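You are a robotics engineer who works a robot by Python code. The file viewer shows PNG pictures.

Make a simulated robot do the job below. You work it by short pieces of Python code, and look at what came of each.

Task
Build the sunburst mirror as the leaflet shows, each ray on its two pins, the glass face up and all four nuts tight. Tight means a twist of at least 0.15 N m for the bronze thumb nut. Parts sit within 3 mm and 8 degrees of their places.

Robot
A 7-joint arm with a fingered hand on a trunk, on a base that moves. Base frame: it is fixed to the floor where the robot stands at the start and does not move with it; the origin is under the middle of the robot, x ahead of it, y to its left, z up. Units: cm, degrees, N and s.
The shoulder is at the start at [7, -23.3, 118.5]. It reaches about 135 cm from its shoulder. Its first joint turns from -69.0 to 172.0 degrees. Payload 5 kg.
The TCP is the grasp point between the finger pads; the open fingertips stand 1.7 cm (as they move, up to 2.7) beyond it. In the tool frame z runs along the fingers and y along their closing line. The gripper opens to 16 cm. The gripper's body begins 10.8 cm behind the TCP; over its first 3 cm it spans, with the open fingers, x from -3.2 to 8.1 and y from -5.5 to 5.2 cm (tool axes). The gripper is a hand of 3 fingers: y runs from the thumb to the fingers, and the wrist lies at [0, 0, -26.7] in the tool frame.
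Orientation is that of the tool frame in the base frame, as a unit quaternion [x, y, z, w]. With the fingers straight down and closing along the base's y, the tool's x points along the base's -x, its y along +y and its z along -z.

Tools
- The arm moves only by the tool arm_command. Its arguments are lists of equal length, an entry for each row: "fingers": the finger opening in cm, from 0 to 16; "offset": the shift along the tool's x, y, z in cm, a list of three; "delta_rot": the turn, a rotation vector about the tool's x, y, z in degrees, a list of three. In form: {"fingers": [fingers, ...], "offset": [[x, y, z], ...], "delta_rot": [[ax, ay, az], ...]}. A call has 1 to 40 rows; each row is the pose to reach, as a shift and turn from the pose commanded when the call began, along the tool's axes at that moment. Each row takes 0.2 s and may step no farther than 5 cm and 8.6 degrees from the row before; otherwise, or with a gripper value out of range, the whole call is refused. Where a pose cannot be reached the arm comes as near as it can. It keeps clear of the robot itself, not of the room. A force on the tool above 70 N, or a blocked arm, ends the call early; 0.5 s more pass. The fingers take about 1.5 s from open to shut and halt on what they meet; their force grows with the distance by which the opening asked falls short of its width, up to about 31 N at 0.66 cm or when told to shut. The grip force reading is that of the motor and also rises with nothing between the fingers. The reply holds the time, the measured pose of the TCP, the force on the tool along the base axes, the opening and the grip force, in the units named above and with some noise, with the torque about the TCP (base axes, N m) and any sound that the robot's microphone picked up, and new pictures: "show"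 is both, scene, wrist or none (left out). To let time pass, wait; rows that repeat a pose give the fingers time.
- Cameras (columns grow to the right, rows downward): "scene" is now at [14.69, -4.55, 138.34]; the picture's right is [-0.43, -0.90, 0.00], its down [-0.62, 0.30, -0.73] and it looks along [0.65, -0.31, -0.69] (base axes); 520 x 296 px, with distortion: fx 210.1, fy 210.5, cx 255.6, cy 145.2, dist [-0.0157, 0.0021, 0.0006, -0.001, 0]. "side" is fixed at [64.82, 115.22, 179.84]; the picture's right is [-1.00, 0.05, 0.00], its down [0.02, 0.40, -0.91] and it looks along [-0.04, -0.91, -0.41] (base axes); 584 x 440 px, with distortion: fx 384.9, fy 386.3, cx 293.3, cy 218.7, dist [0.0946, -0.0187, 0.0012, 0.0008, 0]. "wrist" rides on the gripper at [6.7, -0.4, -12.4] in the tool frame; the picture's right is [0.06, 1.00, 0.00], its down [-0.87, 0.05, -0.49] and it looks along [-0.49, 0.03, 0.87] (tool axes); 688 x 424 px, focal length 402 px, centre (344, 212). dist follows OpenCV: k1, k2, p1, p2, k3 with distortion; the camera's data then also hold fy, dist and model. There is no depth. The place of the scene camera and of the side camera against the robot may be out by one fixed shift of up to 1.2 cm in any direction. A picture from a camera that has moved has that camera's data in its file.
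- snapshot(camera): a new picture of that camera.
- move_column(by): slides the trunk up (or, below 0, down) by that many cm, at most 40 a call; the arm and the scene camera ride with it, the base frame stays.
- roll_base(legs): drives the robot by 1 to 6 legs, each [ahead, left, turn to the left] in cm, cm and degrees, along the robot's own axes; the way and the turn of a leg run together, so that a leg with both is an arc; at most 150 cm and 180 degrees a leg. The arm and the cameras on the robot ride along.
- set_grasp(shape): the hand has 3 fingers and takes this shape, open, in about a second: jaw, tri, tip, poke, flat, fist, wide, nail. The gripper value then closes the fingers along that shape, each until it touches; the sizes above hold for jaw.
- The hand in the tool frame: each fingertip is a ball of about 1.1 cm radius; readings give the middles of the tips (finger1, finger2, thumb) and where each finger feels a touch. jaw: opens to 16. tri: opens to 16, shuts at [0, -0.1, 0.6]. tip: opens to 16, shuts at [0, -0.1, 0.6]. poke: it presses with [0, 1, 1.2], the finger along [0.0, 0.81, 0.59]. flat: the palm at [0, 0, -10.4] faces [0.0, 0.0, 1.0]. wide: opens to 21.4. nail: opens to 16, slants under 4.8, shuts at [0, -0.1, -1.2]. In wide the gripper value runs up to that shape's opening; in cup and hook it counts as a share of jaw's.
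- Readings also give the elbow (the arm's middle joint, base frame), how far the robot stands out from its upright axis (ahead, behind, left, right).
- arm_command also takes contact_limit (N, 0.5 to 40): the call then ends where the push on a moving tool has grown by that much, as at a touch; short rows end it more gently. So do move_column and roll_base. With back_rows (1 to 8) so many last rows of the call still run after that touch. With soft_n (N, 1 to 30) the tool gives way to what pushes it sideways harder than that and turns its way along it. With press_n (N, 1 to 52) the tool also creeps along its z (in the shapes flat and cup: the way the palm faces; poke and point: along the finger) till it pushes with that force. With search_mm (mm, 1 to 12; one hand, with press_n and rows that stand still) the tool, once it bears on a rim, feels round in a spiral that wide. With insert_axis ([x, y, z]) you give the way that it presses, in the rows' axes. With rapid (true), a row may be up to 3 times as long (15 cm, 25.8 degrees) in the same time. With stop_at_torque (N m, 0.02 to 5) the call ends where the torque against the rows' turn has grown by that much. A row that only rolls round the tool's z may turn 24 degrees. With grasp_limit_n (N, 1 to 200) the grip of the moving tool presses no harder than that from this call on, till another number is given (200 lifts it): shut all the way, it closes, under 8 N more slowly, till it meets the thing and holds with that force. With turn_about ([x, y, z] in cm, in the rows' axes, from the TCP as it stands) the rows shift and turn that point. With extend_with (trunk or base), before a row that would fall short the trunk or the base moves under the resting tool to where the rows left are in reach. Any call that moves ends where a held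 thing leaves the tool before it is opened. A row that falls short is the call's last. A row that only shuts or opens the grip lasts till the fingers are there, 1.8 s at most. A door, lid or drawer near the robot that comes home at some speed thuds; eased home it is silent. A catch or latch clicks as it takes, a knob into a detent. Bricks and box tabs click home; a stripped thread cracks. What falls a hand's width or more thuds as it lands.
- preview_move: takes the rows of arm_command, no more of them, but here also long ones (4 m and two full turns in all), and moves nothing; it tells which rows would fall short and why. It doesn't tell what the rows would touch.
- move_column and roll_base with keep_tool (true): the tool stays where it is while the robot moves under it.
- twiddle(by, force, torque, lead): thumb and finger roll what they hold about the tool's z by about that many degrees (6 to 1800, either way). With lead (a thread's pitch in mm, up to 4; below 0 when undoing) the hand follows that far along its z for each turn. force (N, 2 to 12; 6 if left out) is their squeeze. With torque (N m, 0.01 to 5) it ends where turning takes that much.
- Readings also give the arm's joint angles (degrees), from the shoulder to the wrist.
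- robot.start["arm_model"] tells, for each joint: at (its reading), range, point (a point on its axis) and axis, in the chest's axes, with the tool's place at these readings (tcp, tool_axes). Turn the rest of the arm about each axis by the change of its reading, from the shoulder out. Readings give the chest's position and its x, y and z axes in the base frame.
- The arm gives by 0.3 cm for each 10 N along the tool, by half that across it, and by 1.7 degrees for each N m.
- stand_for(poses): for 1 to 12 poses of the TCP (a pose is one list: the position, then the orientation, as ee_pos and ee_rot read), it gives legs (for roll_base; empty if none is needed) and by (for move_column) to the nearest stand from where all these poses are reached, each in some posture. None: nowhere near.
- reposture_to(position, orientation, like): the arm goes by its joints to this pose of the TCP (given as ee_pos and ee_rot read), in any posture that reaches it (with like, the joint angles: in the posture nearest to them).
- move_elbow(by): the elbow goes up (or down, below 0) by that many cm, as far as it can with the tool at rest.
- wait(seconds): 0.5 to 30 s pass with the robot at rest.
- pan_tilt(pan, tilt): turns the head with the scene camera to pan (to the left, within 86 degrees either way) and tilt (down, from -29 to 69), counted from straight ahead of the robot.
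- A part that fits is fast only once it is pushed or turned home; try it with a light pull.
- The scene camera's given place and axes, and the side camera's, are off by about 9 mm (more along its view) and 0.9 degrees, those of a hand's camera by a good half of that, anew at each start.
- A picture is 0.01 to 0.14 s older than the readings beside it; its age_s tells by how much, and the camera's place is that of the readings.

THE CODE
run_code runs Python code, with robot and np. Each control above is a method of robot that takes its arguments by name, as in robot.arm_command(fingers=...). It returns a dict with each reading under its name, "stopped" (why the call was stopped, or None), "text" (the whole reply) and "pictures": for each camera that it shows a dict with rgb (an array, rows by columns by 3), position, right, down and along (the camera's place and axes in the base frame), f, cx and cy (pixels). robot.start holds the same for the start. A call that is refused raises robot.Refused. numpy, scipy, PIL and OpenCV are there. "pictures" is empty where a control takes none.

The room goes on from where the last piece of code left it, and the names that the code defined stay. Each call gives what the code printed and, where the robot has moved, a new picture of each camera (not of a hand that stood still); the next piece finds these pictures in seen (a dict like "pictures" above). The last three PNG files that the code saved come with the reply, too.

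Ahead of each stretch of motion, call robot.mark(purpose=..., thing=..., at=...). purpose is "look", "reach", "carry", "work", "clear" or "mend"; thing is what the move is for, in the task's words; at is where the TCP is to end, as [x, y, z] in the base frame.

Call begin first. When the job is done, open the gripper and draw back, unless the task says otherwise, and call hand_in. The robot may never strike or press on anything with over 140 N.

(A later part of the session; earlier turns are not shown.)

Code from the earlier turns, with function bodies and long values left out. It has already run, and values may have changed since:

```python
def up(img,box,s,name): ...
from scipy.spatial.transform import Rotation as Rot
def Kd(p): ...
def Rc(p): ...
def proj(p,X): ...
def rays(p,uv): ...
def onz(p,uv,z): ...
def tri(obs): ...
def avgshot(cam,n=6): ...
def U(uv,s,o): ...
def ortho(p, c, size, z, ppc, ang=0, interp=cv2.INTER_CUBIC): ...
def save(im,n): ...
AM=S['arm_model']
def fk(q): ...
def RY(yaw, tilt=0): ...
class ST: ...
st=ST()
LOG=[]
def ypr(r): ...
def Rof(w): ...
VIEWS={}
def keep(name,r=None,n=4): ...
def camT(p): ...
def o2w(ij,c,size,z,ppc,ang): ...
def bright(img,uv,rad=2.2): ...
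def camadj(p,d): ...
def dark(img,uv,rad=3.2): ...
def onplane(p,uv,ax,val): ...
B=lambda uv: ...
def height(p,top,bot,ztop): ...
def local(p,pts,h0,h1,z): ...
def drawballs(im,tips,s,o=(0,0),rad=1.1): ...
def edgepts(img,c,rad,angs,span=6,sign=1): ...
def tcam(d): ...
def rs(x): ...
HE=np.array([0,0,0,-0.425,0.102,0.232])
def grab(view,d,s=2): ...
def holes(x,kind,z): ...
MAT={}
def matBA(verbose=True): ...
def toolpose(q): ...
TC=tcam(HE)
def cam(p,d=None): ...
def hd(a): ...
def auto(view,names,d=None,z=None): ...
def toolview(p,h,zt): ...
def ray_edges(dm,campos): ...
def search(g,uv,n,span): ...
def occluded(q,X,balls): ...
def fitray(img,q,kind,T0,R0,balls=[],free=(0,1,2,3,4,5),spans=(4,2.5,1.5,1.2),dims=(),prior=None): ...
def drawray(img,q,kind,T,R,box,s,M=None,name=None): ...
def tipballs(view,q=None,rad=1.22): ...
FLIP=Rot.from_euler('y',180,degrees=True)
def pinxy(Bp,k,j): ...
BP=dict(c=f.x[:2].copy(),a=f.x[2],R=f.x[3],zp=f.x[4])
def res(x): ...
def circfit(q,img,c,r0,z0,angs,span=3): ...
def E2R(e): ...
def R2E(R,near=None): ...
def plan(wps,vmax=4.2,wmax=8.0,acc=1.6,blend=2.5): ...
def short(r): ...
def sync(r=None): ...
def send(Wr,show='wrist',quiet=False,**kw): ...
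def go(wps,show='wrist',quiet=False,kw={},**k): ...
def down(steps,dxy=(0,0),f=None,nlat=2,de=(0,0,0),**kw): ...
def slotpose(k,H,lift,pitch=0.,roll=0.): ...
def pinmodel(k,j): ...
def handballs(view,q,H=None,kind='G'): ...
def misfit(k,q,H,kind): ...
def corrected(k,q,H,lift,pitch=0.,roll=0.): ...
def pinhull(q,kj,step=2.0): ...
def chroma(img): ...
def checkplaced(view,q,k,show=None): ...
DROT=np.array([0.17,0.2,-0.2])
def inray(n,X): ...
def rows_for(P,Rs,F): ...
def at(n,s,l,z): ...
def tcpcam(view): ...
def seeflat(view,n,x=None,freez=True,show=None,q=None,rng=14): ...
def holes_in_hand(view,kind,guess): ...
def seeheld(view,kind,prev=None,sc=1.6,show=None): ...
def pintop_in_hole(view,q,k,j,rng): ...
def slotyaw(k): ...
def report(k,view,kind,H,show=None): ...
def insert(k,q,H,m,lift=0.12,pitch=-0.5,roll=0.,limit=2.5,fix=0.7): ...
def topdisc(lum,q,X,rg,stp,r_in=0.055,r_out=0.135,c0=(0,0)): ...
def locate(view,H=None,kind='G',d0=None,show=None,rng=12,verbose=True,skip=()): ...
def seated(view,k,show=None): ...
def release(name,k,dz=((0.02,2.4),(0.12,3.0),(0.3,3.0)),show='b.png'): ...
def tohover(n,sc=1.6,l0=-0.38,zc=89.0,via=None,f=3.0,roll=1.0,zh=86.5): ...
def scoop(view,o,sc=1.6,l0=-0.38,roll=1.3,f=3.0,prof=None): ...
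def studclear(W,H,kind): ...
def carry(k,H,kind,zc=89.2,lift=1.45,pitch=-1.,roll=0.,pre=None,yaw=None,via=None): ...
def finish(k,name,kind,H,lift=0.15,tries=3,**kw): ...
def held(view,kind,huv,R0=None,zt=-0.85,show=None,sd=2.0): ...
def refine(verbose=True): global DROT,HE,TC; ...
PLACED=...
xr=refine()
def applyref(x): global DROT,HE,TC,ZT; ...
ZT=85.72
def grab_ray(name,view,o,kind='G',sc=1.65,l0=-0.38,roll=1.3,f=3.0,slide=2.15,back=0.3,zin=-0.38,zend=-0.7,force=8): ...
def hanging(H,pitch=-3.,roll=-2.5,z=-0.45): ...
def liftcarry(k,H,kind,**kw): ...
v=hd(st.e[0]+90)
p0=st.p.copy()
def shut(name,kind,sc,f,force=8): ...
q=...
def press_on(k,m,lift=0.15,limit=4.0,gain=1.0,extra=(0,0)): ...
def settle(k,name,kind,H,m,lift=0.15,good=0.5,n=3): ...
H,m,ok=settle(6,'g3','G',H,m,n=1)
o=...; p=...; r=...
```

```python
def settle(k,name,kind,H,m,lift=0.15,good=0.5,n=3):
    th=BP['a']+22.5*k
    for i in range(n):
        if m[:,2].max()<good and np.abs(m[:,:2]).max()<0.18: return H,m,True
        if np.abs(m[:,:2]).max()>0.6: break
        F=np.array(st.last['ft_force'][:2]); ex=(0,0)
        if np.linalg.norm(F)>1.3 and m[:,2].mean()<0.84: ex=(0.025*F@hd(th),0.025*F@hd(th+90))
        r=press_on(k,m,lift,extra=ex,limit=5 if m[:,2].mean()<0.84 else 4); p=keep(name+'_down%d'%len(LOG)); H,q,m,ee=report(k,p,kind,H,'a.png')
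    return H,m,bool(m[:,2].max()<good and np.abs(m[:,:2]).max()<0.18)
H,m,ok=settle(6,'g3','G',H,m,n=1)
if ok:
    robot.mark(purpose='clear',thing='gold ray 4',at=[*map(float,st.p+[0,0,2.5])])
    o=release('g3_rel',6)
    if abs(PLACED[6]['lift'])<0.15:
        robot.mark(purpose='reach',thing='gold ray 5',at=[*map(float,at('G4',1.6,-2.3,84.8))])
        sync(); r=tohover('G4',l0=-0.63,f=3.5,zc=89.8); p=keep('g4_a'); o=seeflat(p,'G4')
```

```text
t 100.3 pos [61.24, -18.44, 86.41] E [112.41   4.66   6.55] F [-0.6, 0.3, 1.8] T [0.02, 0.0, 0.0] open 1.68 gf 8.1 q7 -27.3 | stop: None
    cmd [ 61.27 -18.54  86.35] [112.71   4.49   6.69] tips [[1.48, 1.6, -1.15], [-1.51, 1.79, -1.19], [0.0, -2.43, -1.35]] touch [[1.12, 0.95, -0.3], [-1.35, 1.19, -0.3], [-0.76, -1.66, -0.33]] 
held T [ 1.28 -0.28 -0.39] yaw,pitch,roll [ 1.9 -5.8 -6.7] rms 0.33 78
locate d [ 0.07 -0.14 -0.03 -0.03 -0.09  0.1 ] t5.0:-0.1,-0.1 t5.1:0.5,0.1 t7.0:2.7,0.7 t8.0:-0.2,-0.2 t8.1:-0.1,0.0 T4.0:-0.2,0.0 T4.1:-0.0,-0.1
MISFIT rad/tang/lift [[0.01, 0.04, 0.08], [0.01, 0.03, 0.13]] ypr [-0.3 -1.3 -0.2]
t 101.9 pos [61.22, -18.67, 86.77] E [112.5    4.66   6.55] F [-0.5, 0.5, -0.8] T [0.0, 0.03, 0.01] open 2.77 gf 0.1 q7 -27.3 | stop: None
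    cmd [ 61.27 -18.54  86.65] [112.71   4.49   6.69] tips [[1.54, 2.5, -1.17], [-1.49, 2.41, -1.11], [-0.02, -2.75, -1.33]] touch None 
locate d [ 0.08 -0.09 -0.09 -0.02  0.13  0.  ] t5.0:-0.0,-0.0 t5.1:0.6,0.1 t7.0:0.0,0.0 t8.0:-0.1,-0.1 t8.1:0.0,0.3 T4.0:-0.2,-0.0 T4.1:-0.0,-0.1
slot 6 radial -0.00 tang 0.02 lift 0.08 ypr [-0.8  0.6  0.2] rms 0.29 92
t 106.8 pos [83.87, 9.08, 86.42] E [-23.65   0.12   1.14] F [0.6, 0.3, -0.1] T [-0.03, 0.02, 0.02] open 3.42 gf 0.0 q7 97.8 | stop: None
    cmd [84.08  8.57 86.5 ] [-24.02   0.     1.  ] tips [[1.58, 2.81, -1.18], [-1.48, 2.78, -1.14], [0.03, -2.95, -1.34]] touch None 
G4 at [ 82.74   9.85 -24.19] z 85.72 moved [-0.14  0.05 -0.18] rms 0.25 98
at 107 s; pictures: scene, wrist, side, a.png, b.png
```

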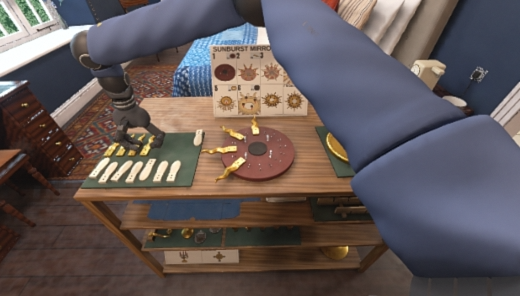

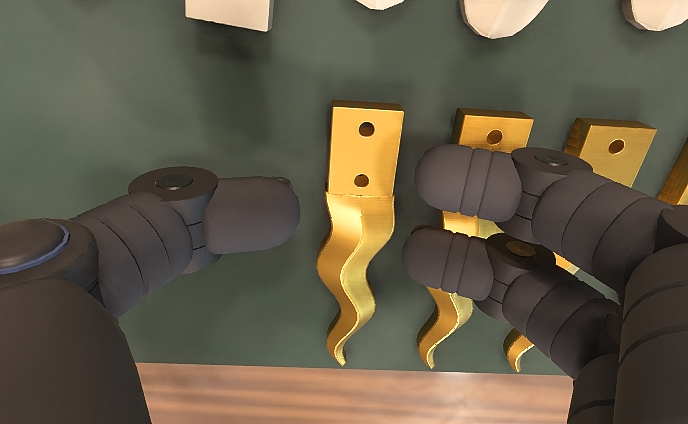

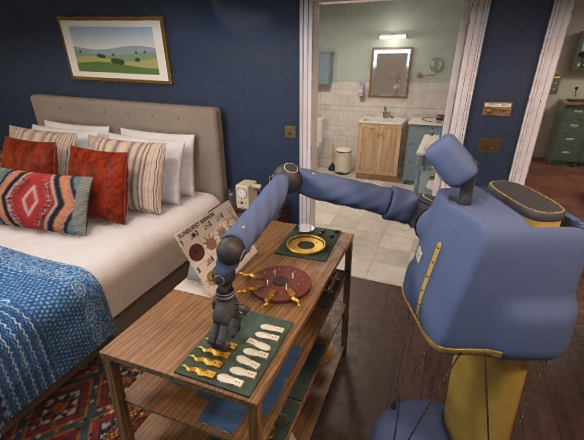

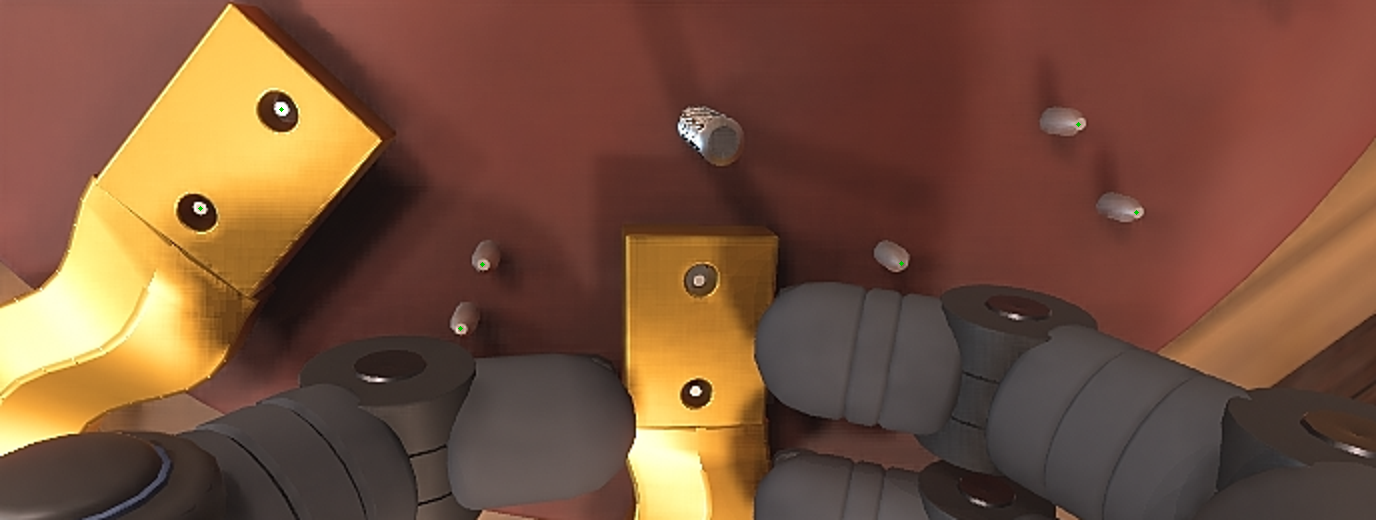

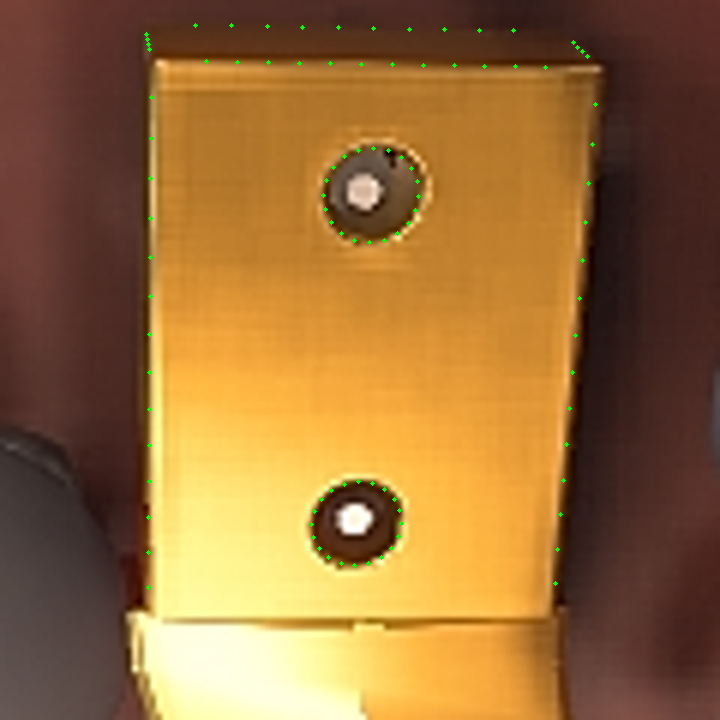

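```python
def sync(r=None,g=0.5):
    r=r or st.last; st.p=np.array(r['ee_pos']); Rm=Rot.from_quat(r['ee_rot']); dv=(Rm*st.R.inv()).as_rotvec()
    if np.degrees(np.linalg.norm(dv))>1.0: g=1.0
    st.R=Rot.from_rotvec(g*dv)*st.R; st.e=R2E(st.R,st.e[0])
def grab_ray(name,view,o,kind='G',sc=1.9,l0=-0.63,roll=1.3,f=3.5,slide=2.4,back=0.65,zin=-0.38,zend=-0.68,force=8):
    P,R=toolpose(tcpcam(view)); x=o['x']; zt=o['T'][2]; de=np.array([x[2],0,roll])-R2E(R,st.e[0])
    n=int(np.ceil(slide/0.48))
    prof=[(0,0.35),(0,-0.05),(0.03,zin+0.05)]+[(slide*(i+1)/n,zin) for i in range(n)]+[(slide-back*0.7,zin),(slide-back,zin-0.08),(slide-back,zend)]
    W=[[*(st.p+at(x,sc,l0-a,zt+dz)-P),*(st.e+de*min(1,(i+1)/2)),f] for i,(a,dz) in enumerate(prof)]
    r=send(W,contact_limit=15,show=None)
    if r['stopped']: sync(); return None
    t=r.get('touch') or []
    if any(a is not None and abs(a[1])<2.4 for a in t): print('ON THE RAY'); return None
    return shut(name,kind,sc-0.2,f,force)
def cycle(n,k,name,nxt=None,kind='G',o=None,label=None,nlabel=None,zc=89.8,**kw):
    global H,m,q,p
    H=grab_ray(name,VIEWS[name+'_a'],o,kind,**kw)
    if not H: return False
    robot.mark(purpose='carry',thing=label,at=[*map(float,BP['c']+10.8*hd(slotyaw(k))),86.4])
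    H=hanging(H,pitch=-3.5,roll=-3); r=liftcarry(k,H,kind)
    if r['stopped']: return False
    H,q,m,ok=finish(k,name,kind,H,limit=4)
    if not ok and name+'_down' in VIEWS: H,m,ok=settle(k,name,kind,H,m)
    if not ok: return False
    robot.mark(purpose='clear',thing=label,at=[*map(float,st.p+[0,0,2.5])])
    release(name+'_rel',k)
    return abs(PLACED[k]['lift']-0.06)<0.14
def gonext(n,name,label,zc=89.8,**kw):
    robot.mark(purpose='reach',thing=label,at=[*map(float,at(n,1.8,-2.3,84.8))])
    sync(); r=tohover(n,sc=1.9,l0=-0.63,f=3.5,zc=zc,**kw); p=keep(name+'_a'); return seeflat(p,n)
if cycle('G4',8,'g4',o=o,label='gold ray 5'): o=gonext('G5','g5','gold ray 6')
```

```text
t 109.4 pos [83.73, 6.77, 85.03] E [-24.23   0.38   1.21] F [1.0, -0.3, -0.5] T [0.0, -0.05, -0.01] open 3.5 gf 0.1 q7 98.1 | stop: None
    cmd [83.7   6.4  85.12] [-24.56  -0.12   1.16] tips [[1.58, 2.81, -1.18], [-1.49, 2.8, -1.27], [0.03, -2.95, -1.34]] touch None 
t 111.8 pos [83.7, 6.77, 84.8] E [-24.23   0.26   1.23] F [-0.7, -0.1, 3.8] T [0.01, -0.03, 0.03] open 1.95 gf 4.9 q7 98.0 | stop: None
    cmd [83.7  6.4 84.8] [-24.56  -0.12   1.16] tips [[1.48, 1.54, -1.17], [-1.48, 2.11, -1.23], [0.02, -2.42, -1.37]] touch [[1.42, 0.68, -1.04], [-1.5, 1.31, -0.67], [0.11, -1.54, -0.87]] 
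held T [ 2.03 -0.65 -0.86] yaw,pitch,roll [10.9  0.3 -1.5] rms 0.23 90
grasp ok
carry z 89.2 stud gap 0.79 rows 29
t 117.9 pos [55.07, -24.33, 87.68] E [148.02   2.9    2.63] F [-1.1, 0.7, 0.5] T [-0.01, 0.02, 0.02] open 1.56 gf 8.9 q7 -61.7 | stop: None
    cmd [ 55.12 -24.15  87.77] [148.16   3.02   2.48] tips [[1.52, 1.54, -1.09], [-1.5, 2.02, -1.15], [0.0, -2.42, -1.23]] touch [[1.06, 0.83, -0.32], [-1.19, 1.3, -0.21], [0.29, -1.63, -0.13]] 
held T [ 2.03 -0.61 -0.39] yaw,pitch,roll [ 9.2 -1.1  4.4] rms 0.46 88
locate d [ 0.1  -0.03 -0.03 -0.01  0.03 -0.01] t7.0:0.1,0.3 t7.1:0.4,1.0 t9.0:-0.1,-0.1 t9.1:-0.1,0.0 t10.1:-0.0,-0.0 T6.0:-0.1,-0.2 T6.1:0.0,-0.1
MISFIT rad/tang/lift [[-0.03, 0.35, 1.31], [-0.03, 0.29, 1.27]] ypr [-1.7  1.3  7.3]
t 119.9 pos [55.31, -24.19, 87.04] E [149.49   0.97  -2.52] F [-1.5, -1.2, 2.4] T [0.0, -0.06, -0.02] open 1.56 gf 7.8 q7 -66.4 | stop: stopped in row 7: the force on the tool changed by as much as was asked; the commanded pose now lies on the row's line, as far along as the tool got
    cmd [ 55.17 -23.94  87.04] [149.76   0.94  -2.39] tips [[1.52, 1.54, -1.09], [-1.5, 2.02, -1.15], [-0.02, -2.27, -1.15]] touch [[1.14, 0.8, -0.31], [-1.24, 1.31, -0.24], [0.3, -1.66, -0.05]] 
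held T [ 2.03 -0.59 -0.4 ] yaw,pitch,roll [ 9.1 -0.7  4.2] rms 0.34 90
locate d [ 0.05  0.09  0.02 -0.14  0.1   0.  ] t7.0:0.1,-0.0 t7.1:0.1,0.5 t9.0:0.1,0.1 t9.1:0.0,0.1 t10.0:-0.2,-0.5 t10.1:-0.0,0.2 T6.0:-0.1,-0.2 T6.1:0.1,-0.0
MISFIT rad/tang/lift [[-0.02, 0.01, 0.66], [-0.02, 0.0, 0.65]] ypr [-0.2  0.6  1.8]
t 121.2 pos [55.09, -24.13, 86.52] E [149.49   0.97  -2.52] F [-0.8, -2.3, 1.6] T [-0.05, -0.03, -0.01] open 1.52 gf 8.1 q7 -66.3 | stop: None
    cmd [ 55.12 -23.96  86.54] [149.76   0.94  -2.39] tips [[1.52, 1.59, -1.05], [-1.5, 2.02, -1.15], [-0.02, -2.27, -1.15]] touch [[1.15, 0.84, -0.31], [-1.35, 1.38, -0.08], [0.3, -1.42, -0.14]] 
held T [ 2.02 -0.55 -0.41] yaw,pitch,roll [8.9 0.1 3.6] rms 0.31 87
locate d [ 0.11  0.01 -0.07 -0.01  0.06  0.06] t7.0:-0.0,0.1 t7.1:0.0,0.2 t9.0:-0.0,-0.3 t9.1:1.7,2.3 t10.1:-0.2,-0.1 T6.0:-0.2,-0.2 T6.1:0.2,-0.0
MISFIT rad/tang/lift [[0.06, 0.03, 0.22], [0.06, 0.01, 0.18]] ypr [-0.5  1.4  1.1]
t 122.7 pos [55.08, -24.11, 86.79] E [149.6    0.95  -2.63] F [0.2, -1.0, -0.2] T [-0.05, 0.05, 0.01] open 2.89 gf 0.0 q7 -66.4 | stop: None
    cmd [ 55.12 -23.96  86.84] [149.76   0.94  -2.39] tips [[1.41, 2.49, -1.06], [-1.42, 2.63, -1.16], [0.0, -2.68, -1.33]] touch None 
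locate d [-0.05  0.03 -0.05 -0.07 -0.01  0.09] t7.0:0.0,-0.0 t7.1:-0.0,0.7 t9.0:-0.1,-0.2 t9.1:-0.1,-0.1 t10.1:0.2,0.4 T6.0:-0.1,-0.1 T6.1:0.1,-0.0
slot 8 radial 0.06 tang -0.03 lift 0.04 ypr [-0.7 -0.1  4.8] rms 0.43 94
t 128.4 pos [86.24, 12.51, 86.26] E [-22.96  -0.06   0.83] F [0.0, -0.9, 0.3] T [-0.01, 0.02, -0.01] open 3.27 gf 0.0 q7 95.0 | stop: None
    cmd [86.17 12.51 86.5 ] [-23.38   0.     1.  ] tips [[1.44, 2.85, -1.1], [-1.49, 2.82, -1.0], [0.03, -2.94, -1.35]] touch None 
G5 at [ 84.58  13.72 -24.11] z 85.55 moved [-0.1  -0.12 -0.73] rms 0.17 98
at 128 s; pictures: scene, wrist, side, a.png, b.png
```

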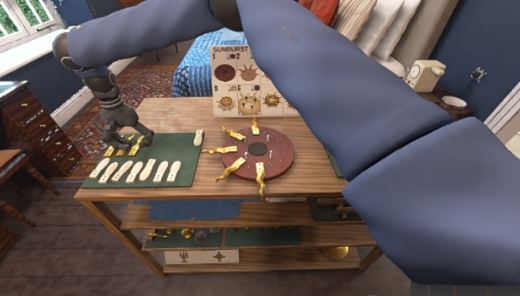

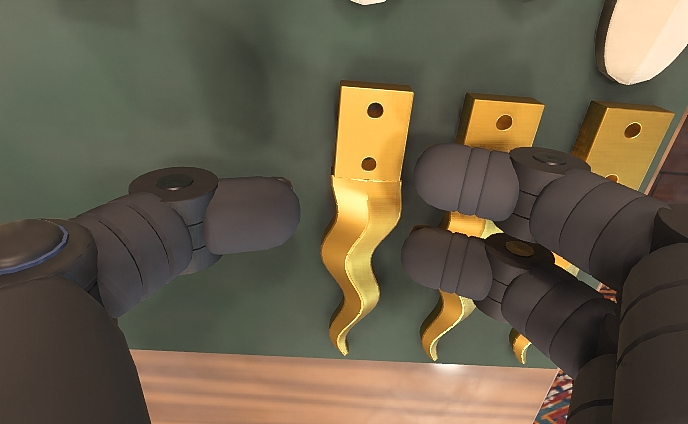

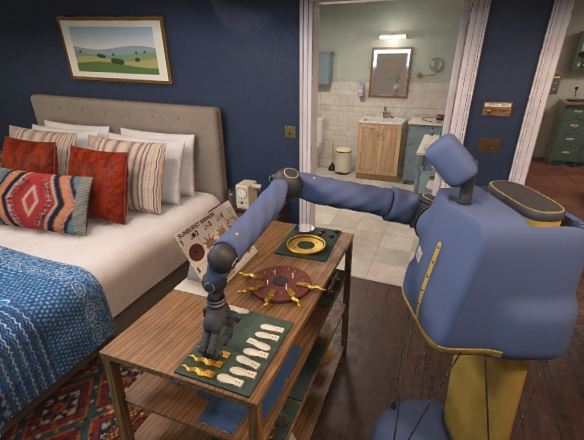

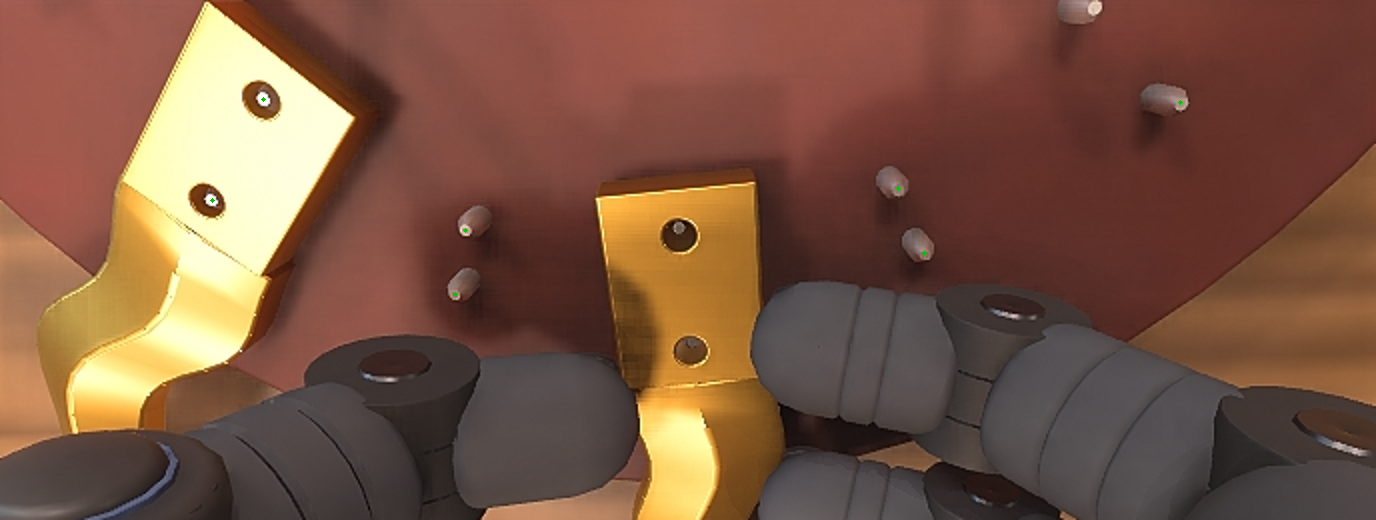

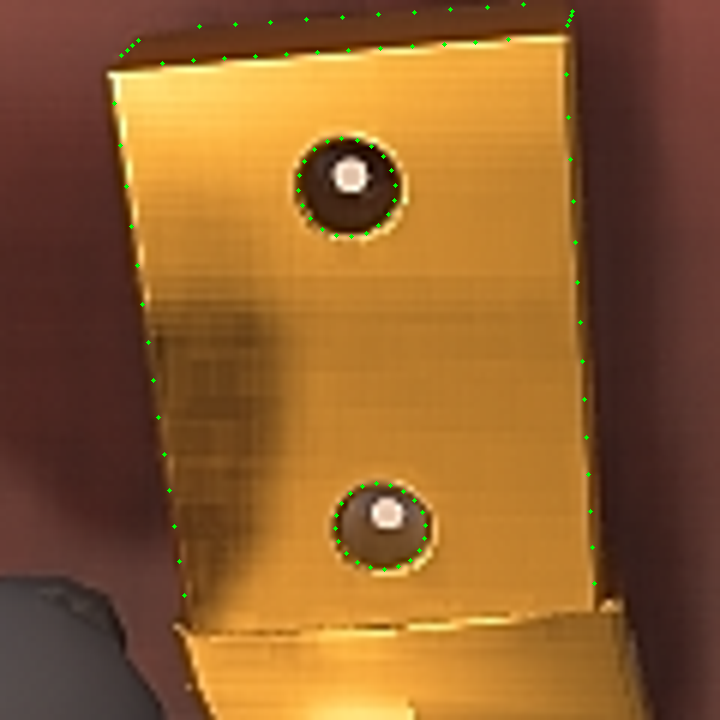

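```python
def gonext(n,name,label,zc=89.8,sc=1.7,**kw):
    robot.mark(purpose='reach',thing=label,at=[*map(float,at(n,1.6,-2.3,84.8))])
    sync(); x=MAT[n]; a=x[2]; f=3.5
    W=plan([(*(st.p[:2]),zc,*st.e,f),(*at(n,sc,-1.4,zc-0.3),a,0,1,f),(*at(n,sc,-0.63,86.6),a,0,1,f)],acc=1.5,blend=1.6,wmax=8.4)
    r=send(W); p=keep(name+'_a'); return seeflat(p,n)
def carry(k,H,kind,zc=89.2,lift=1.5,pitch=-1.,roll=0.,pre=None,yaw=None,via=None,go_=True):
    P,R=slotpose(k,H,lift,pitch,roll); e=R2E(R,slotyaw(k) if yaw is None else yaw)
    if pre is None: sync()
    for z in(zc,zc+0.5,zc+1.0,zc+1.5):
        dirv=(P[:2]-st.p[:2]); dirv/=np.linalg.norm(dirv)
        wps=(pre or [])+[(*st.p[:2]+0.8*dirv,z,*st.e,0)]+(via or [])+[(*(P[:2]-0.4*dirv),z,*e,0),(*P,*e,0)]
        W=plan(wps,acc=1.2 if pre is None else 0.75,blend=1.3,wmax=8.4); c=studclear(np.r_[[np.r_[st.p,st.e,0]],W],H,kind)
        if c>0.9: break
    pv=robot.preview_move(**rows_for([w[:3] for w in W[:40]],[E2R(w[3:6]) for w in W[:40]],W[:40,6]))['text'].split('fingertips')[0].strip()
    print('carry z',z,'stud gap',round(c,2),'rows',len(W),pv)
    if 'every row' not in pv or not go_: return dict(stopped='preview')
    return send(W)
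if cycle('G5',10,'g5',o=o,label='gold ray 6',sc=1.7): o=gonext('G6','g6','gold ray 7')
```

```text
t 130.9 pos [85.11, 10.95, 84.91] E [-24.6    0.04   1.28] F [-0.4, 0.6, 0.6] T [0.0, 0.0, 0.0] open 3.44 gf 0.1 q7 98.1 | stop: None
    cmd [85.09 10.85 85.11] [-24.53   0.06   1.47] tips [[1.44, 2.85, -1.1], [-1.52, 2.78, -1.18], [0.05, -3.03, -1.24]] touch None 
t 133.4 pos [85.13, 11.06, 84.71] E [-24.6   -0.07   1.3 ] F [-0.9, -1.1, 2.7] T [-0.05, 0.0, -0.01] open 1.95 gf 8.3 q7 98.1 | stop: None
    cmd [85.09 10.85 84.71] [-24.53   0.06   1.47] tips [[1.46, 1.64, -1.23], [-1.57, 2.2, -1.23], [0.0, -2.4, -1.33]] touch [[1.4, 0.85, -1.09], [-1.55, 1.21, -0.83], [-0.1, -1.71, -0.87]] 
held T [ 1.5  -0.46 -1.01] yaw,pitch,roll [ 6.4  0.  -1.9] rms 0.25 86
grasp ok
carry z 90.2 stud gap 0.91 rows 34 every row is in reach
t 140.4 pos [55.98, -32.82, 87.8] E [197.68   2.8    2.87] F [0.3, -0.2, 0.1] T [-0.03, -0.03, 0.02] open 1.65 gf 8.4 q7 -123.4 | stop: None
    cmd [ 56.08 -32.59  87.85] [197.59   2.82   2.7 ] tips [[1.49, 1.53, -1.12], [-1.56, 1.87, -1.21], [0.03, -2.28, -1.31]] touch [[1.06, 0.89, -0.15], [-1.2, 1.32, -0.34], [-0.39, -1.47, -0.31]] 
held T [ 1.51 -0.37 -0.27] yaw,pitch,roll [ 4.  -6.5 -3. ] rms 0.2 77
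locate d [-0.    0.01 -0.07  0.01  0.05  0.03] t9.0:0.1,0.0 t9.1:0.1,0.0 t11.0:-0.0,-0.1 t11.1:0.0,0.3 t12.0:-0.1,-0.1 t12.1:0.0,0.0 T8.0:-0.2,-0.1 T8.1:0.1,0.0
MISFIT rad/tang/lift [[0.19, 0.25, 1.24], [0.19, 0.17, 1.37]] ypr [-2.6 -3.9  0.1]
t 142.6 pos [56.09, -32.64, 86.75] E [200.42   5.11   2.67] F [-1.7, 0.4, 1.3] T [-0.04, -0.02, 0.0] open 1.59 gf 8.5 q7 -126.3 | stop: None
    cmd [ 56.18 -32.39  86.63] [200.13   5.22   2.51] tips [[1.49, 1.53, -1.12], [-1.52, 1.9, -1.22], [0.03, -2.28, -1.31]] touch [[0.91, 0.92, -0.19], [-1.22, 1.24, -0.2], [-0.32, -1.49, -0.2]] 
held T [ 1.51 -0.37 -0.33] yaw,pitch,roll [ 4.2 -4.6 -5. ] rms 0.17 80
locate d [ 0.01  0.03 -0.07  0.04  0.02 -0.02] t9.0:0.1,-0.2 t9.1:0.0,0.3 t11.0:-0.1,-0.1 t12.0:-0.1,-0.1 t12.1:0.1,0.2 T8.0:0.0,-0.1 T8.1:-0.0,0.1
MISFIT rad/tang/lift [[-0.03, 0.02, 0.33], [-0.03, 0.03, 0.32]] ypr [ 0.5  0.3 -2. ]
t 144.2 pos [56.12, -32.52, 86.98] E [200.42   5.11   2.67] F [-0.2, -0.4, -0.2] T [0.0, -0.05, 0.03] open 2.91 gf 0.2 q7 -126.2 | stop: None
    cmd [ 56.18 -32.39  86.93] [200.13   5.22   2.51] tips [[1.49, 2.49, -1.04], [-1.48, 2.65, -1.17], [0.01, -2.69, -1.38]] touch None 
locate d [-0.02  0.01 -0.07  0.03 -0.04 -0.05] t9.0:0.1,-0.0 t9.1:0.1,0.3 t11.0:-0.1,0.0 t12.0:-0.1,-0.2 t12.1:0.1,0.1 T8.0:0.0,-0.1 T8.1:-0.0,-0.1
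slot 10 radial -0.02 tang 0.03 lift 0.07 ypr [ 0.9 -0.1 -0.6] rms 0.28 97
t 151.0 pos [87.97, 16.54, 86.41] E [-23.54   0.05   0.81] F [0.1, 0.2, -0.5] T [0.02, 0.03, 0.02] open 3.34 gf 0.1 q7 94.4 | stop: None
    cmd [87.84 16.53 86.6 ] [-23.74   0.     1.  ] tips [[1.5, 2.79, -1.23], [-1.5, 2.79, -1.13], [0.02, -2.89, -1.24]] touch None 
G6 at [ 86.49  17.85 -24.14] z 85.59 moved [-0.05  0.06 -0.41] rms 0.21 98
at 151 s; pictures: scene, wrist, side, a.png, b.png
```

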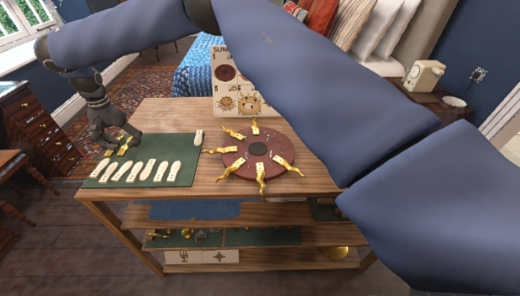

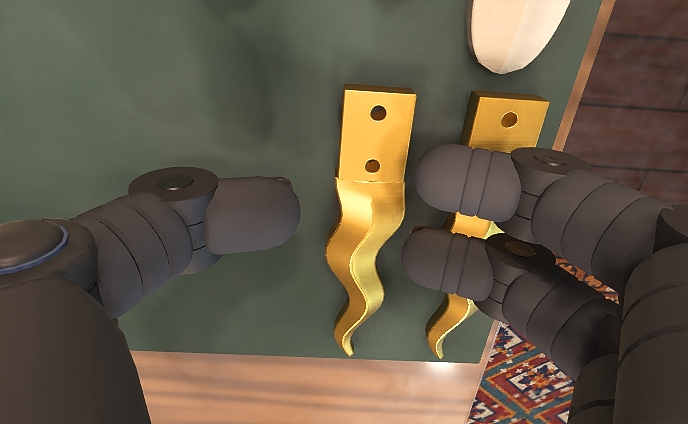

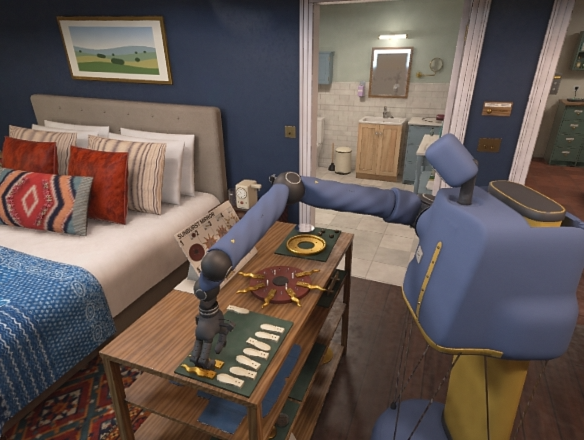

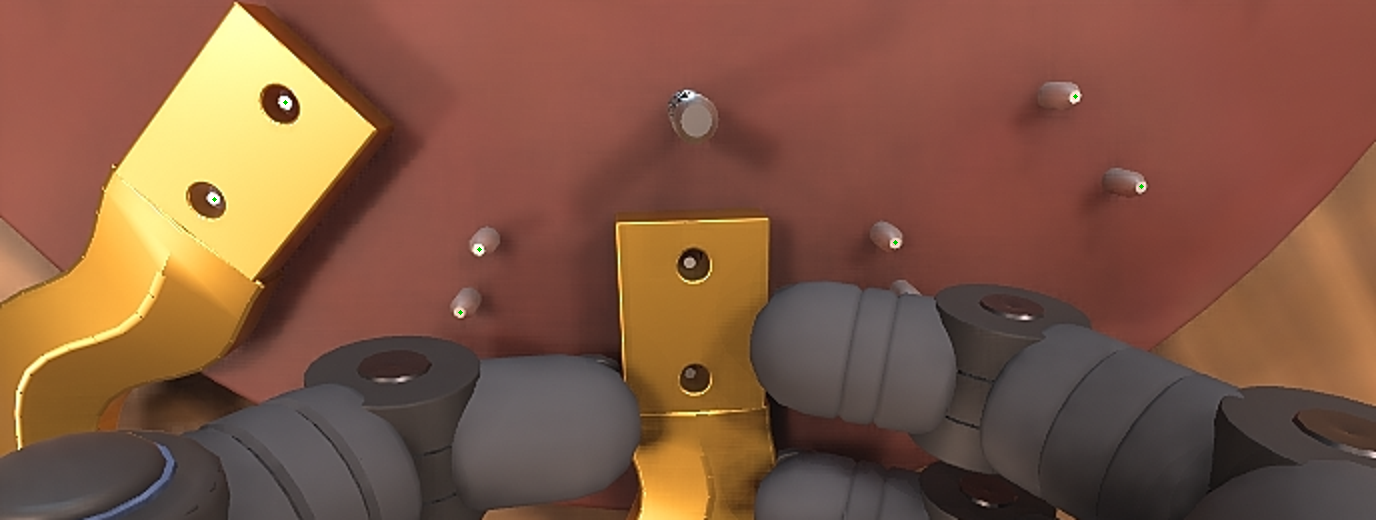

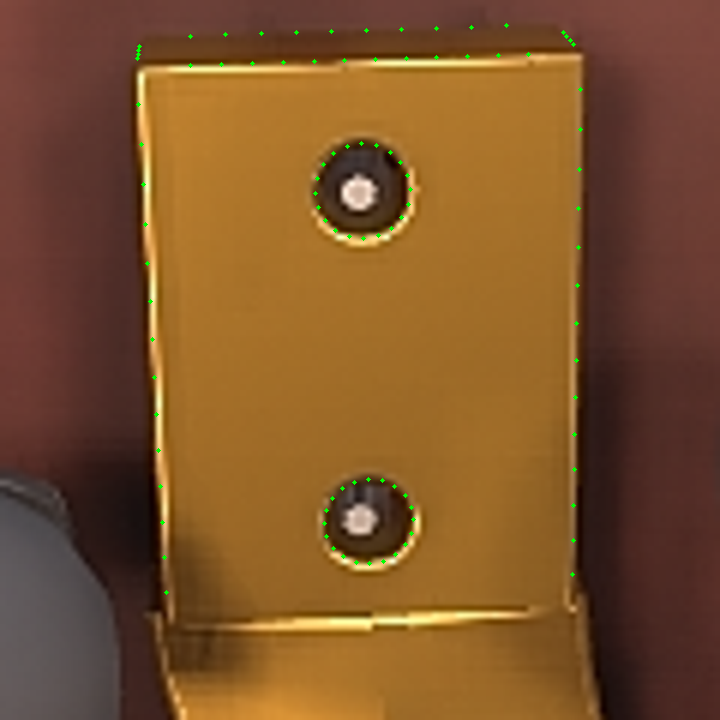

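```python
Hn=dict(T=np.array([1.5,-0.4,-0.4]),R=FLIP*Rot.from_euler('ZYX',[5,-3.5,-3],degrees=True))
sv=(st.p.copy(),st.R,st.e.copy(),st.f)
for k,yaw in((12,-111),(12,249),(14,-66),(13,-88.6),(11,226.3)):
    carry(k,Hn,'G',pre=[(*st.p[:2],st.p[2]+0.5,*st.e,3.5)],yaw=yaw,go_=False)
print(st.p,sv[0])
```

```text
carry z 90.2 stud gap 1.21 rows 22 would fall short: row 19, 20, 21, 22 (row 19: joint 5, 7 at its end (1 is at the shoulder); short by 0.8 cm and 2.0 degrees; another posture of the arm reaches the last pose; with extend_with the robot looks for a place from which the rows are in reach)
carry z 90.2 stud gap 1.02 rows 40 would fall short: row 37, 38, 39, 40 (row 37: joint 3, 7 at its end (1 is at the shoulder); short by 1.0 cm and 4.0 degrees; another posture of the arm reaches the last pose; with extend_with the robot looks for a place from which the rows are in reach)
carry z 90.7 stud gap 1.03 rows 21 every row is in reach
carry z 90.2 stud gap 1.02 rows 22 every row is in reach
carry z 90.2 stud gap 1.11 rows 37 every row is in reach
[87.843 16.529 86.6  ] [87.843 16.529 86.6  ]
at 151 s; pictures: scene, wrist, side
```

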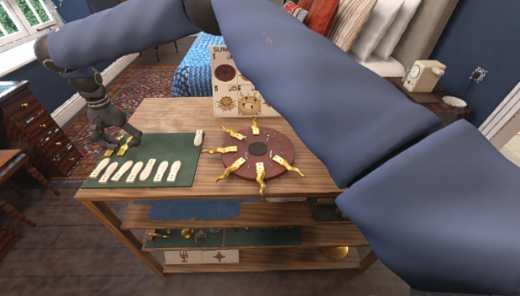

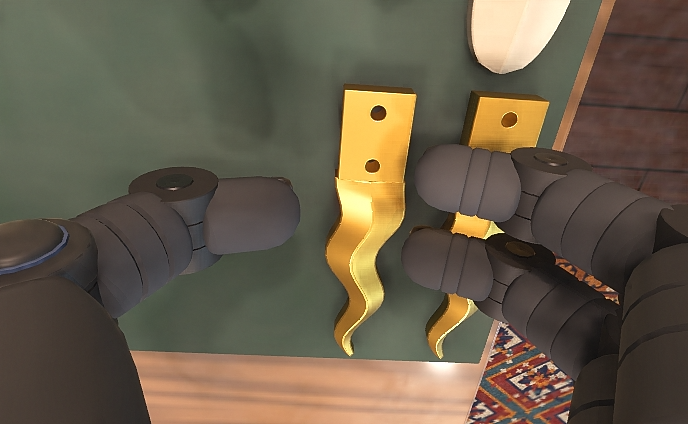

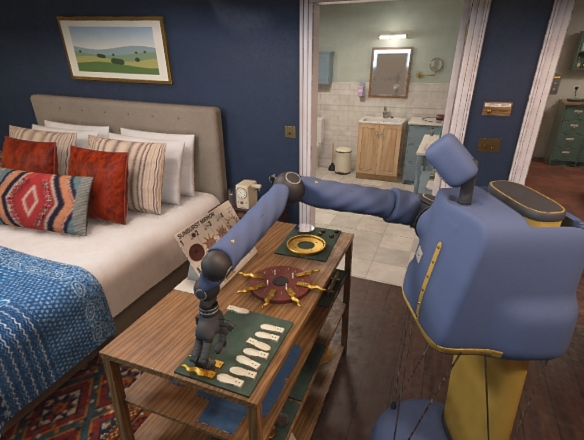

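```python
from scipy.optimize import minimize
RG=np.array(AM['range'])
def ik_margin(P,R,dz,q0,sgn):
    ch=np.array(st.last['chest position'])+[0,0,dz]; Ax=np.array(st.last['chest axes']).T
    Pc=Ax.T@(P-ch); Rcx=Ax.T@R.as_matrix()
    def con(q):
        T=fk(q); return np.r_[T[:3,3]-Pc,np.degrees(Rot.from_matrix(Rot.from_matrix(T[:3,:3]).as_matrix()@Rcx.T).as_rotvec())]
    b=[(lo+1,hi-1) for lo,hi in RG]; b[6]=(-220,220)
    f=minimize(lambda q:sgn*q[6],q0,constraints=dict(type='eq',fun=con),bounds=b,method='SLSQP',options=dict(maxiter=200)); return f.x.round(1),np.abs(con(f.x)).max().round(2)
P,R=slotpose(12,Hn,0.8); print(P,R2E(R))
for dz in(-20,-10,0,10,20):
    print(dz,ik_margin(P,R,dz,[130,40,-130,120,-65,15,175],1),ik_margin(P,R,dz,[130,40,-130,120,-65,15,-175],-1))
print([(r['joint angles'],np.round(R2E(Rot.from_quat(r['ee_rot']))[0])) for r in LOG[-4:]])
```

```text
[ 62.171 -38.085  87.175] [-115.98     3.744    2.69 ]
-20 (array([ 140.7,   59.1, -123.9,  121.3,  -83. ,   24.1,  173.3]), np.float64(0.0)) (array([ 155.1,   51.1, -146. ,  122.3,  -67.4,   28.1, -184.7]), np.float64(0.0))
-10 (array([ 124.4,   63.2, -114.7,  123.8,  -83. ,   13.6,  174.8]), np.float64(0.0)) (array([ 146. ,   53.8, -146. ,  124.9,  -63.6,   18.1, -182.9]), np.float64(0.0))
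0 (array([ 104.6,   65.6, -102.9,  123.7,  -83. ,    2.9,  174. ]), np.float64(0.0)) (array([ 135.5,   55. , -146. ,  125. ,  -59.2,    8.4, -183. ]), np.float64(0.0))
10 (array([ 82.1,  65.8, -88. , 121.1, -83. ,  -7.6, 170.7]), np.float64(0.0)) (array([ 124.3,   54.6, -146. ,  122.8,  -53.5,   -0. , -184.5]), np.float64(0.0))
20 (array([ 59.2,  63.4, -71.3, 116.1, -83. , -17.7, 164.9]), np.float64(0.0)) (array([ 113.1,   52.8, -146. ,  118.5,  -46.7,   -6.4, -187. ]), np.float64(0.0))
[([127.4, 54.6, -130.4, 134.8, -70.6, 4.6, -123.4], np.float64(-162.0)), ([126.3, 56.0, -130.5, 135.7, -69.2, 1.2, -126.3], np.float64(-160.0)), ([126.4, 56.0, -130.3, 135.8, -69.3, 1.4, -126.2], np.float64(-160.0)), ([106.2, -2.6, -116.2, 67.3, -70.0, 24.9, 94.4], np.float64(-24.0))]
at 151 s; pictures: none, as the robot has not moved
```

```python
if cycle('G6',14,'g6',o=o,label='gold ray 7',sc=1.7,force=5.5):
    n='G7'; robot.mark(purpose='reach',thing='gold ray 8',at=[*map(float,at(n,1.6,-0.3,84.8))])
    sync(); a=MAT[n][2]+4
    r=send(plan([(*(st.p[:2]),89.8,*st.e,3.5),(*at(n,1.6,-0.8,89.5),a,0,1,3.5),(*at(n,1.6,0.05,86.6),a,0,1,3.5)],acc=1.5,blend=1.6,wmax=8.4))
    p=keep('g7_a'); o=seeflat(p,n)
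```

```text
t 153.9 pos [87.04, 15.07, 84.83] E [-24.01   0.2    1.48] F [0.0, -0.3, 0.1] T [0.01, 0.01, 0.01] open 3.34 gf 0.1 q7 96.1 | stop: None
    cmd [86.94 14.97 85.1 ] [-24.34  -0.05   1.49] tips [[1.5, 2.79, -1.23], [-1.5, 2.79, -1.13], [0.02, -2.89, -1.24]] touch None 
t 156.2 pos [87.06, 14.92, 84.68] E [-24.01   0.17   1.37] F [-0.4, -0.4, 2.1] T [-0.05, 0.04, 0.02] open 2.09 gf 5.5 q7 96.0 | stop: None
    cmd [86.94 14.97 84.68] [-24.34  -0.05   1.49] tips [[1.52, 1.54, -1.11], [-1.47, 2.23, -1.22], [0.04, -2.47, -1.37]] touch [[1.42, 0.7, -1.13], [-1.45, 1.38, -0.86], [0.11, -1.79, -0.78]] 
held T [ 1.56 -0.56 -1.04] yaw,pitch,roll [ 9.8  0.2 -2.1] rms 0.26 84
grasp ok
carry z 90.7 stud gap 1.03 rows 21 every row is in reach
t 160.7 pos [70.42, -37.66, 87.66] E [-75.86   3.08   2.83] F [0.5, -0.1, -0.2] T [0.01, -0.02, 0.01] open 1.82 gf 5.2 q7 129.9 | stop: None
    cmd [ 70.44 -37.75  87.85] [-75.74   2.97   2.54] tips [[1.52, 1.54, -1.11], [-1.54, 2.1, -1.19], [0.05, -2.31, -1.26]] touch [[1.0, 0.78, -0.37], [-0.92, 1.33, -0.16], [0.61, -1.59, -0.28]] 
held T [ 1.5  -0.61 -0.73] yaw,pitch,roll [9.6 8.9 8.8] rms 0.35 88
locate d [-0.03  0.07  0.09 -0.08 -0.03  0.01] t12.0:-0.0,-0.3 t12.1:0.0,0.2 t13.0:-0.0,-0.0 t13.1:0.2,0.2 t15.0:-0.1,-0.0 t15.1:-0.1,-0.0 T0.0:-0.0,-0.1 T0.1:0.0,0.1
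MISFIT rad/tang/lift [[-0.22, 0.04, 1.83], [-0.26, 0.05, 1.45]] ypr [ 0.5 11.5 12.1]
t 163.0 pos [70.41, -37.87, 86.82] E [-75.11  -6.5   -4.12] F [0.0, 0.1, -0.6] T [0.0, 0.01, -0.01] open 1.78 gf 5.8 q7 133.1 | stop: stopped in row 9: the force on the tool changed by as much as was asked; the commanded pose now lies on the row's line, as far along as the tool got
    cmd [ 70.53 -37.93  86.82] [-74.93  -6.68  -4.37] tips [[1.52, 1.54, -1.11], [-1.54, 2.07, -1.17], [0.05, -2.31, -1.26]] touch [[0.99, 0.91, -0.45], [-1.09, 1.33, -0.15], [0.49, -1.59, -0.21]] 
held T [ 1.45 -0.58 -0.79] yaw,pitch,roll [ 8.2  8.5 10.2] rms 0.22 88
locate d [-0.07  0.03  0.09 -0.07  0.06  0.14] t12.0:0.0,-0.4 t12.1:0.1,0.1 t13.0:0.0,0.9 t13.1:-0.2,0.4 t15.0:-0.1,0.0 T0.0:0.2,-0.1 T0.1:-0.1,-0.1
MISFIT rad/tang/lift [[-0.01, 0.03, 0.82], [-0.02, -0.02, 0.74]] ypr [-1.4  2.6  5.1]
t 164.4 pos [70.51, -37.81, 86.43] E [-75.19  -6.34  -4.1 ] F [-0.1, 2.0, 4.5] T [0.05, -0.05, -0.06] open 1.82 gf 6.1 q7 133.0 | stop: None
    cmd [ 70.53 -37.94  86.19] [-74.93  -6.68  -4.37] tips [[1.52, 1.54, -1.11], [-1.47, 2.15, -1.16], [-0.02, -2.44, -1.41]] touch [[1.48, 1.47, -0.59], [-1.0, 1.41, -0.31], [0.49, -1.63, -0.26]] 
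held T [ 1.45 -0.56 -0.78] yaw,pitch,roll [8.1 7.6 9. ] rms 0.22 82
locate d [-0.07 -0.01  0.12 -0.16 -0.06  0.07] t12.0:-0.0,-0.2 t12.1:0.2,0.0 t13.0:0.1,-0.0 t13.1:-1.0,1.6 t15.0:-0.1,0.1 T0.0:0.1,-0.1 T0.1:-0.1,-0.1
MISFIT rad/tang/lift [[0.06, 0.03, 0.34], [0.06, -0.02, 0.28]] ypr [-1.5  1.8  4. ]
t 166.8 pos [70.36, -37.96, 86.67] E [-75.11  -6.4   -4.19] F [-0.4, 0.2, -0.2] T [0.05, 0.0, 0.03] open 2.91 gf 0.1 q7 133.0 | stop: None
    cmd [ 70.53 -37.94  86.49] [-74.93  -6.68  -4.37] tips [[1.54, 2.44, -1.17], [-1.47, 2.48, -1.1], [-0.02, -2.84, -1.4]] touch None 
locate d [-0.06 -0.04  0.06 -0.05  0.07  0.04] t12.0:0.1,-0.3 t12.1:0.0,0.0 t13.0:0.3,0.2 t13.1:-1.0,1.1 t15.0:-0.3,0.1 T0.0:0.1,-0.1 T0.1:-0.1,-0.1
slot 14 radial -0.34 tang -0.03 lift 0.39 ypr [-1.5  6.2 -1.8] rms 0.27 52
at 167 s; pictures: scene, wrist, side, a.png, b.png
```

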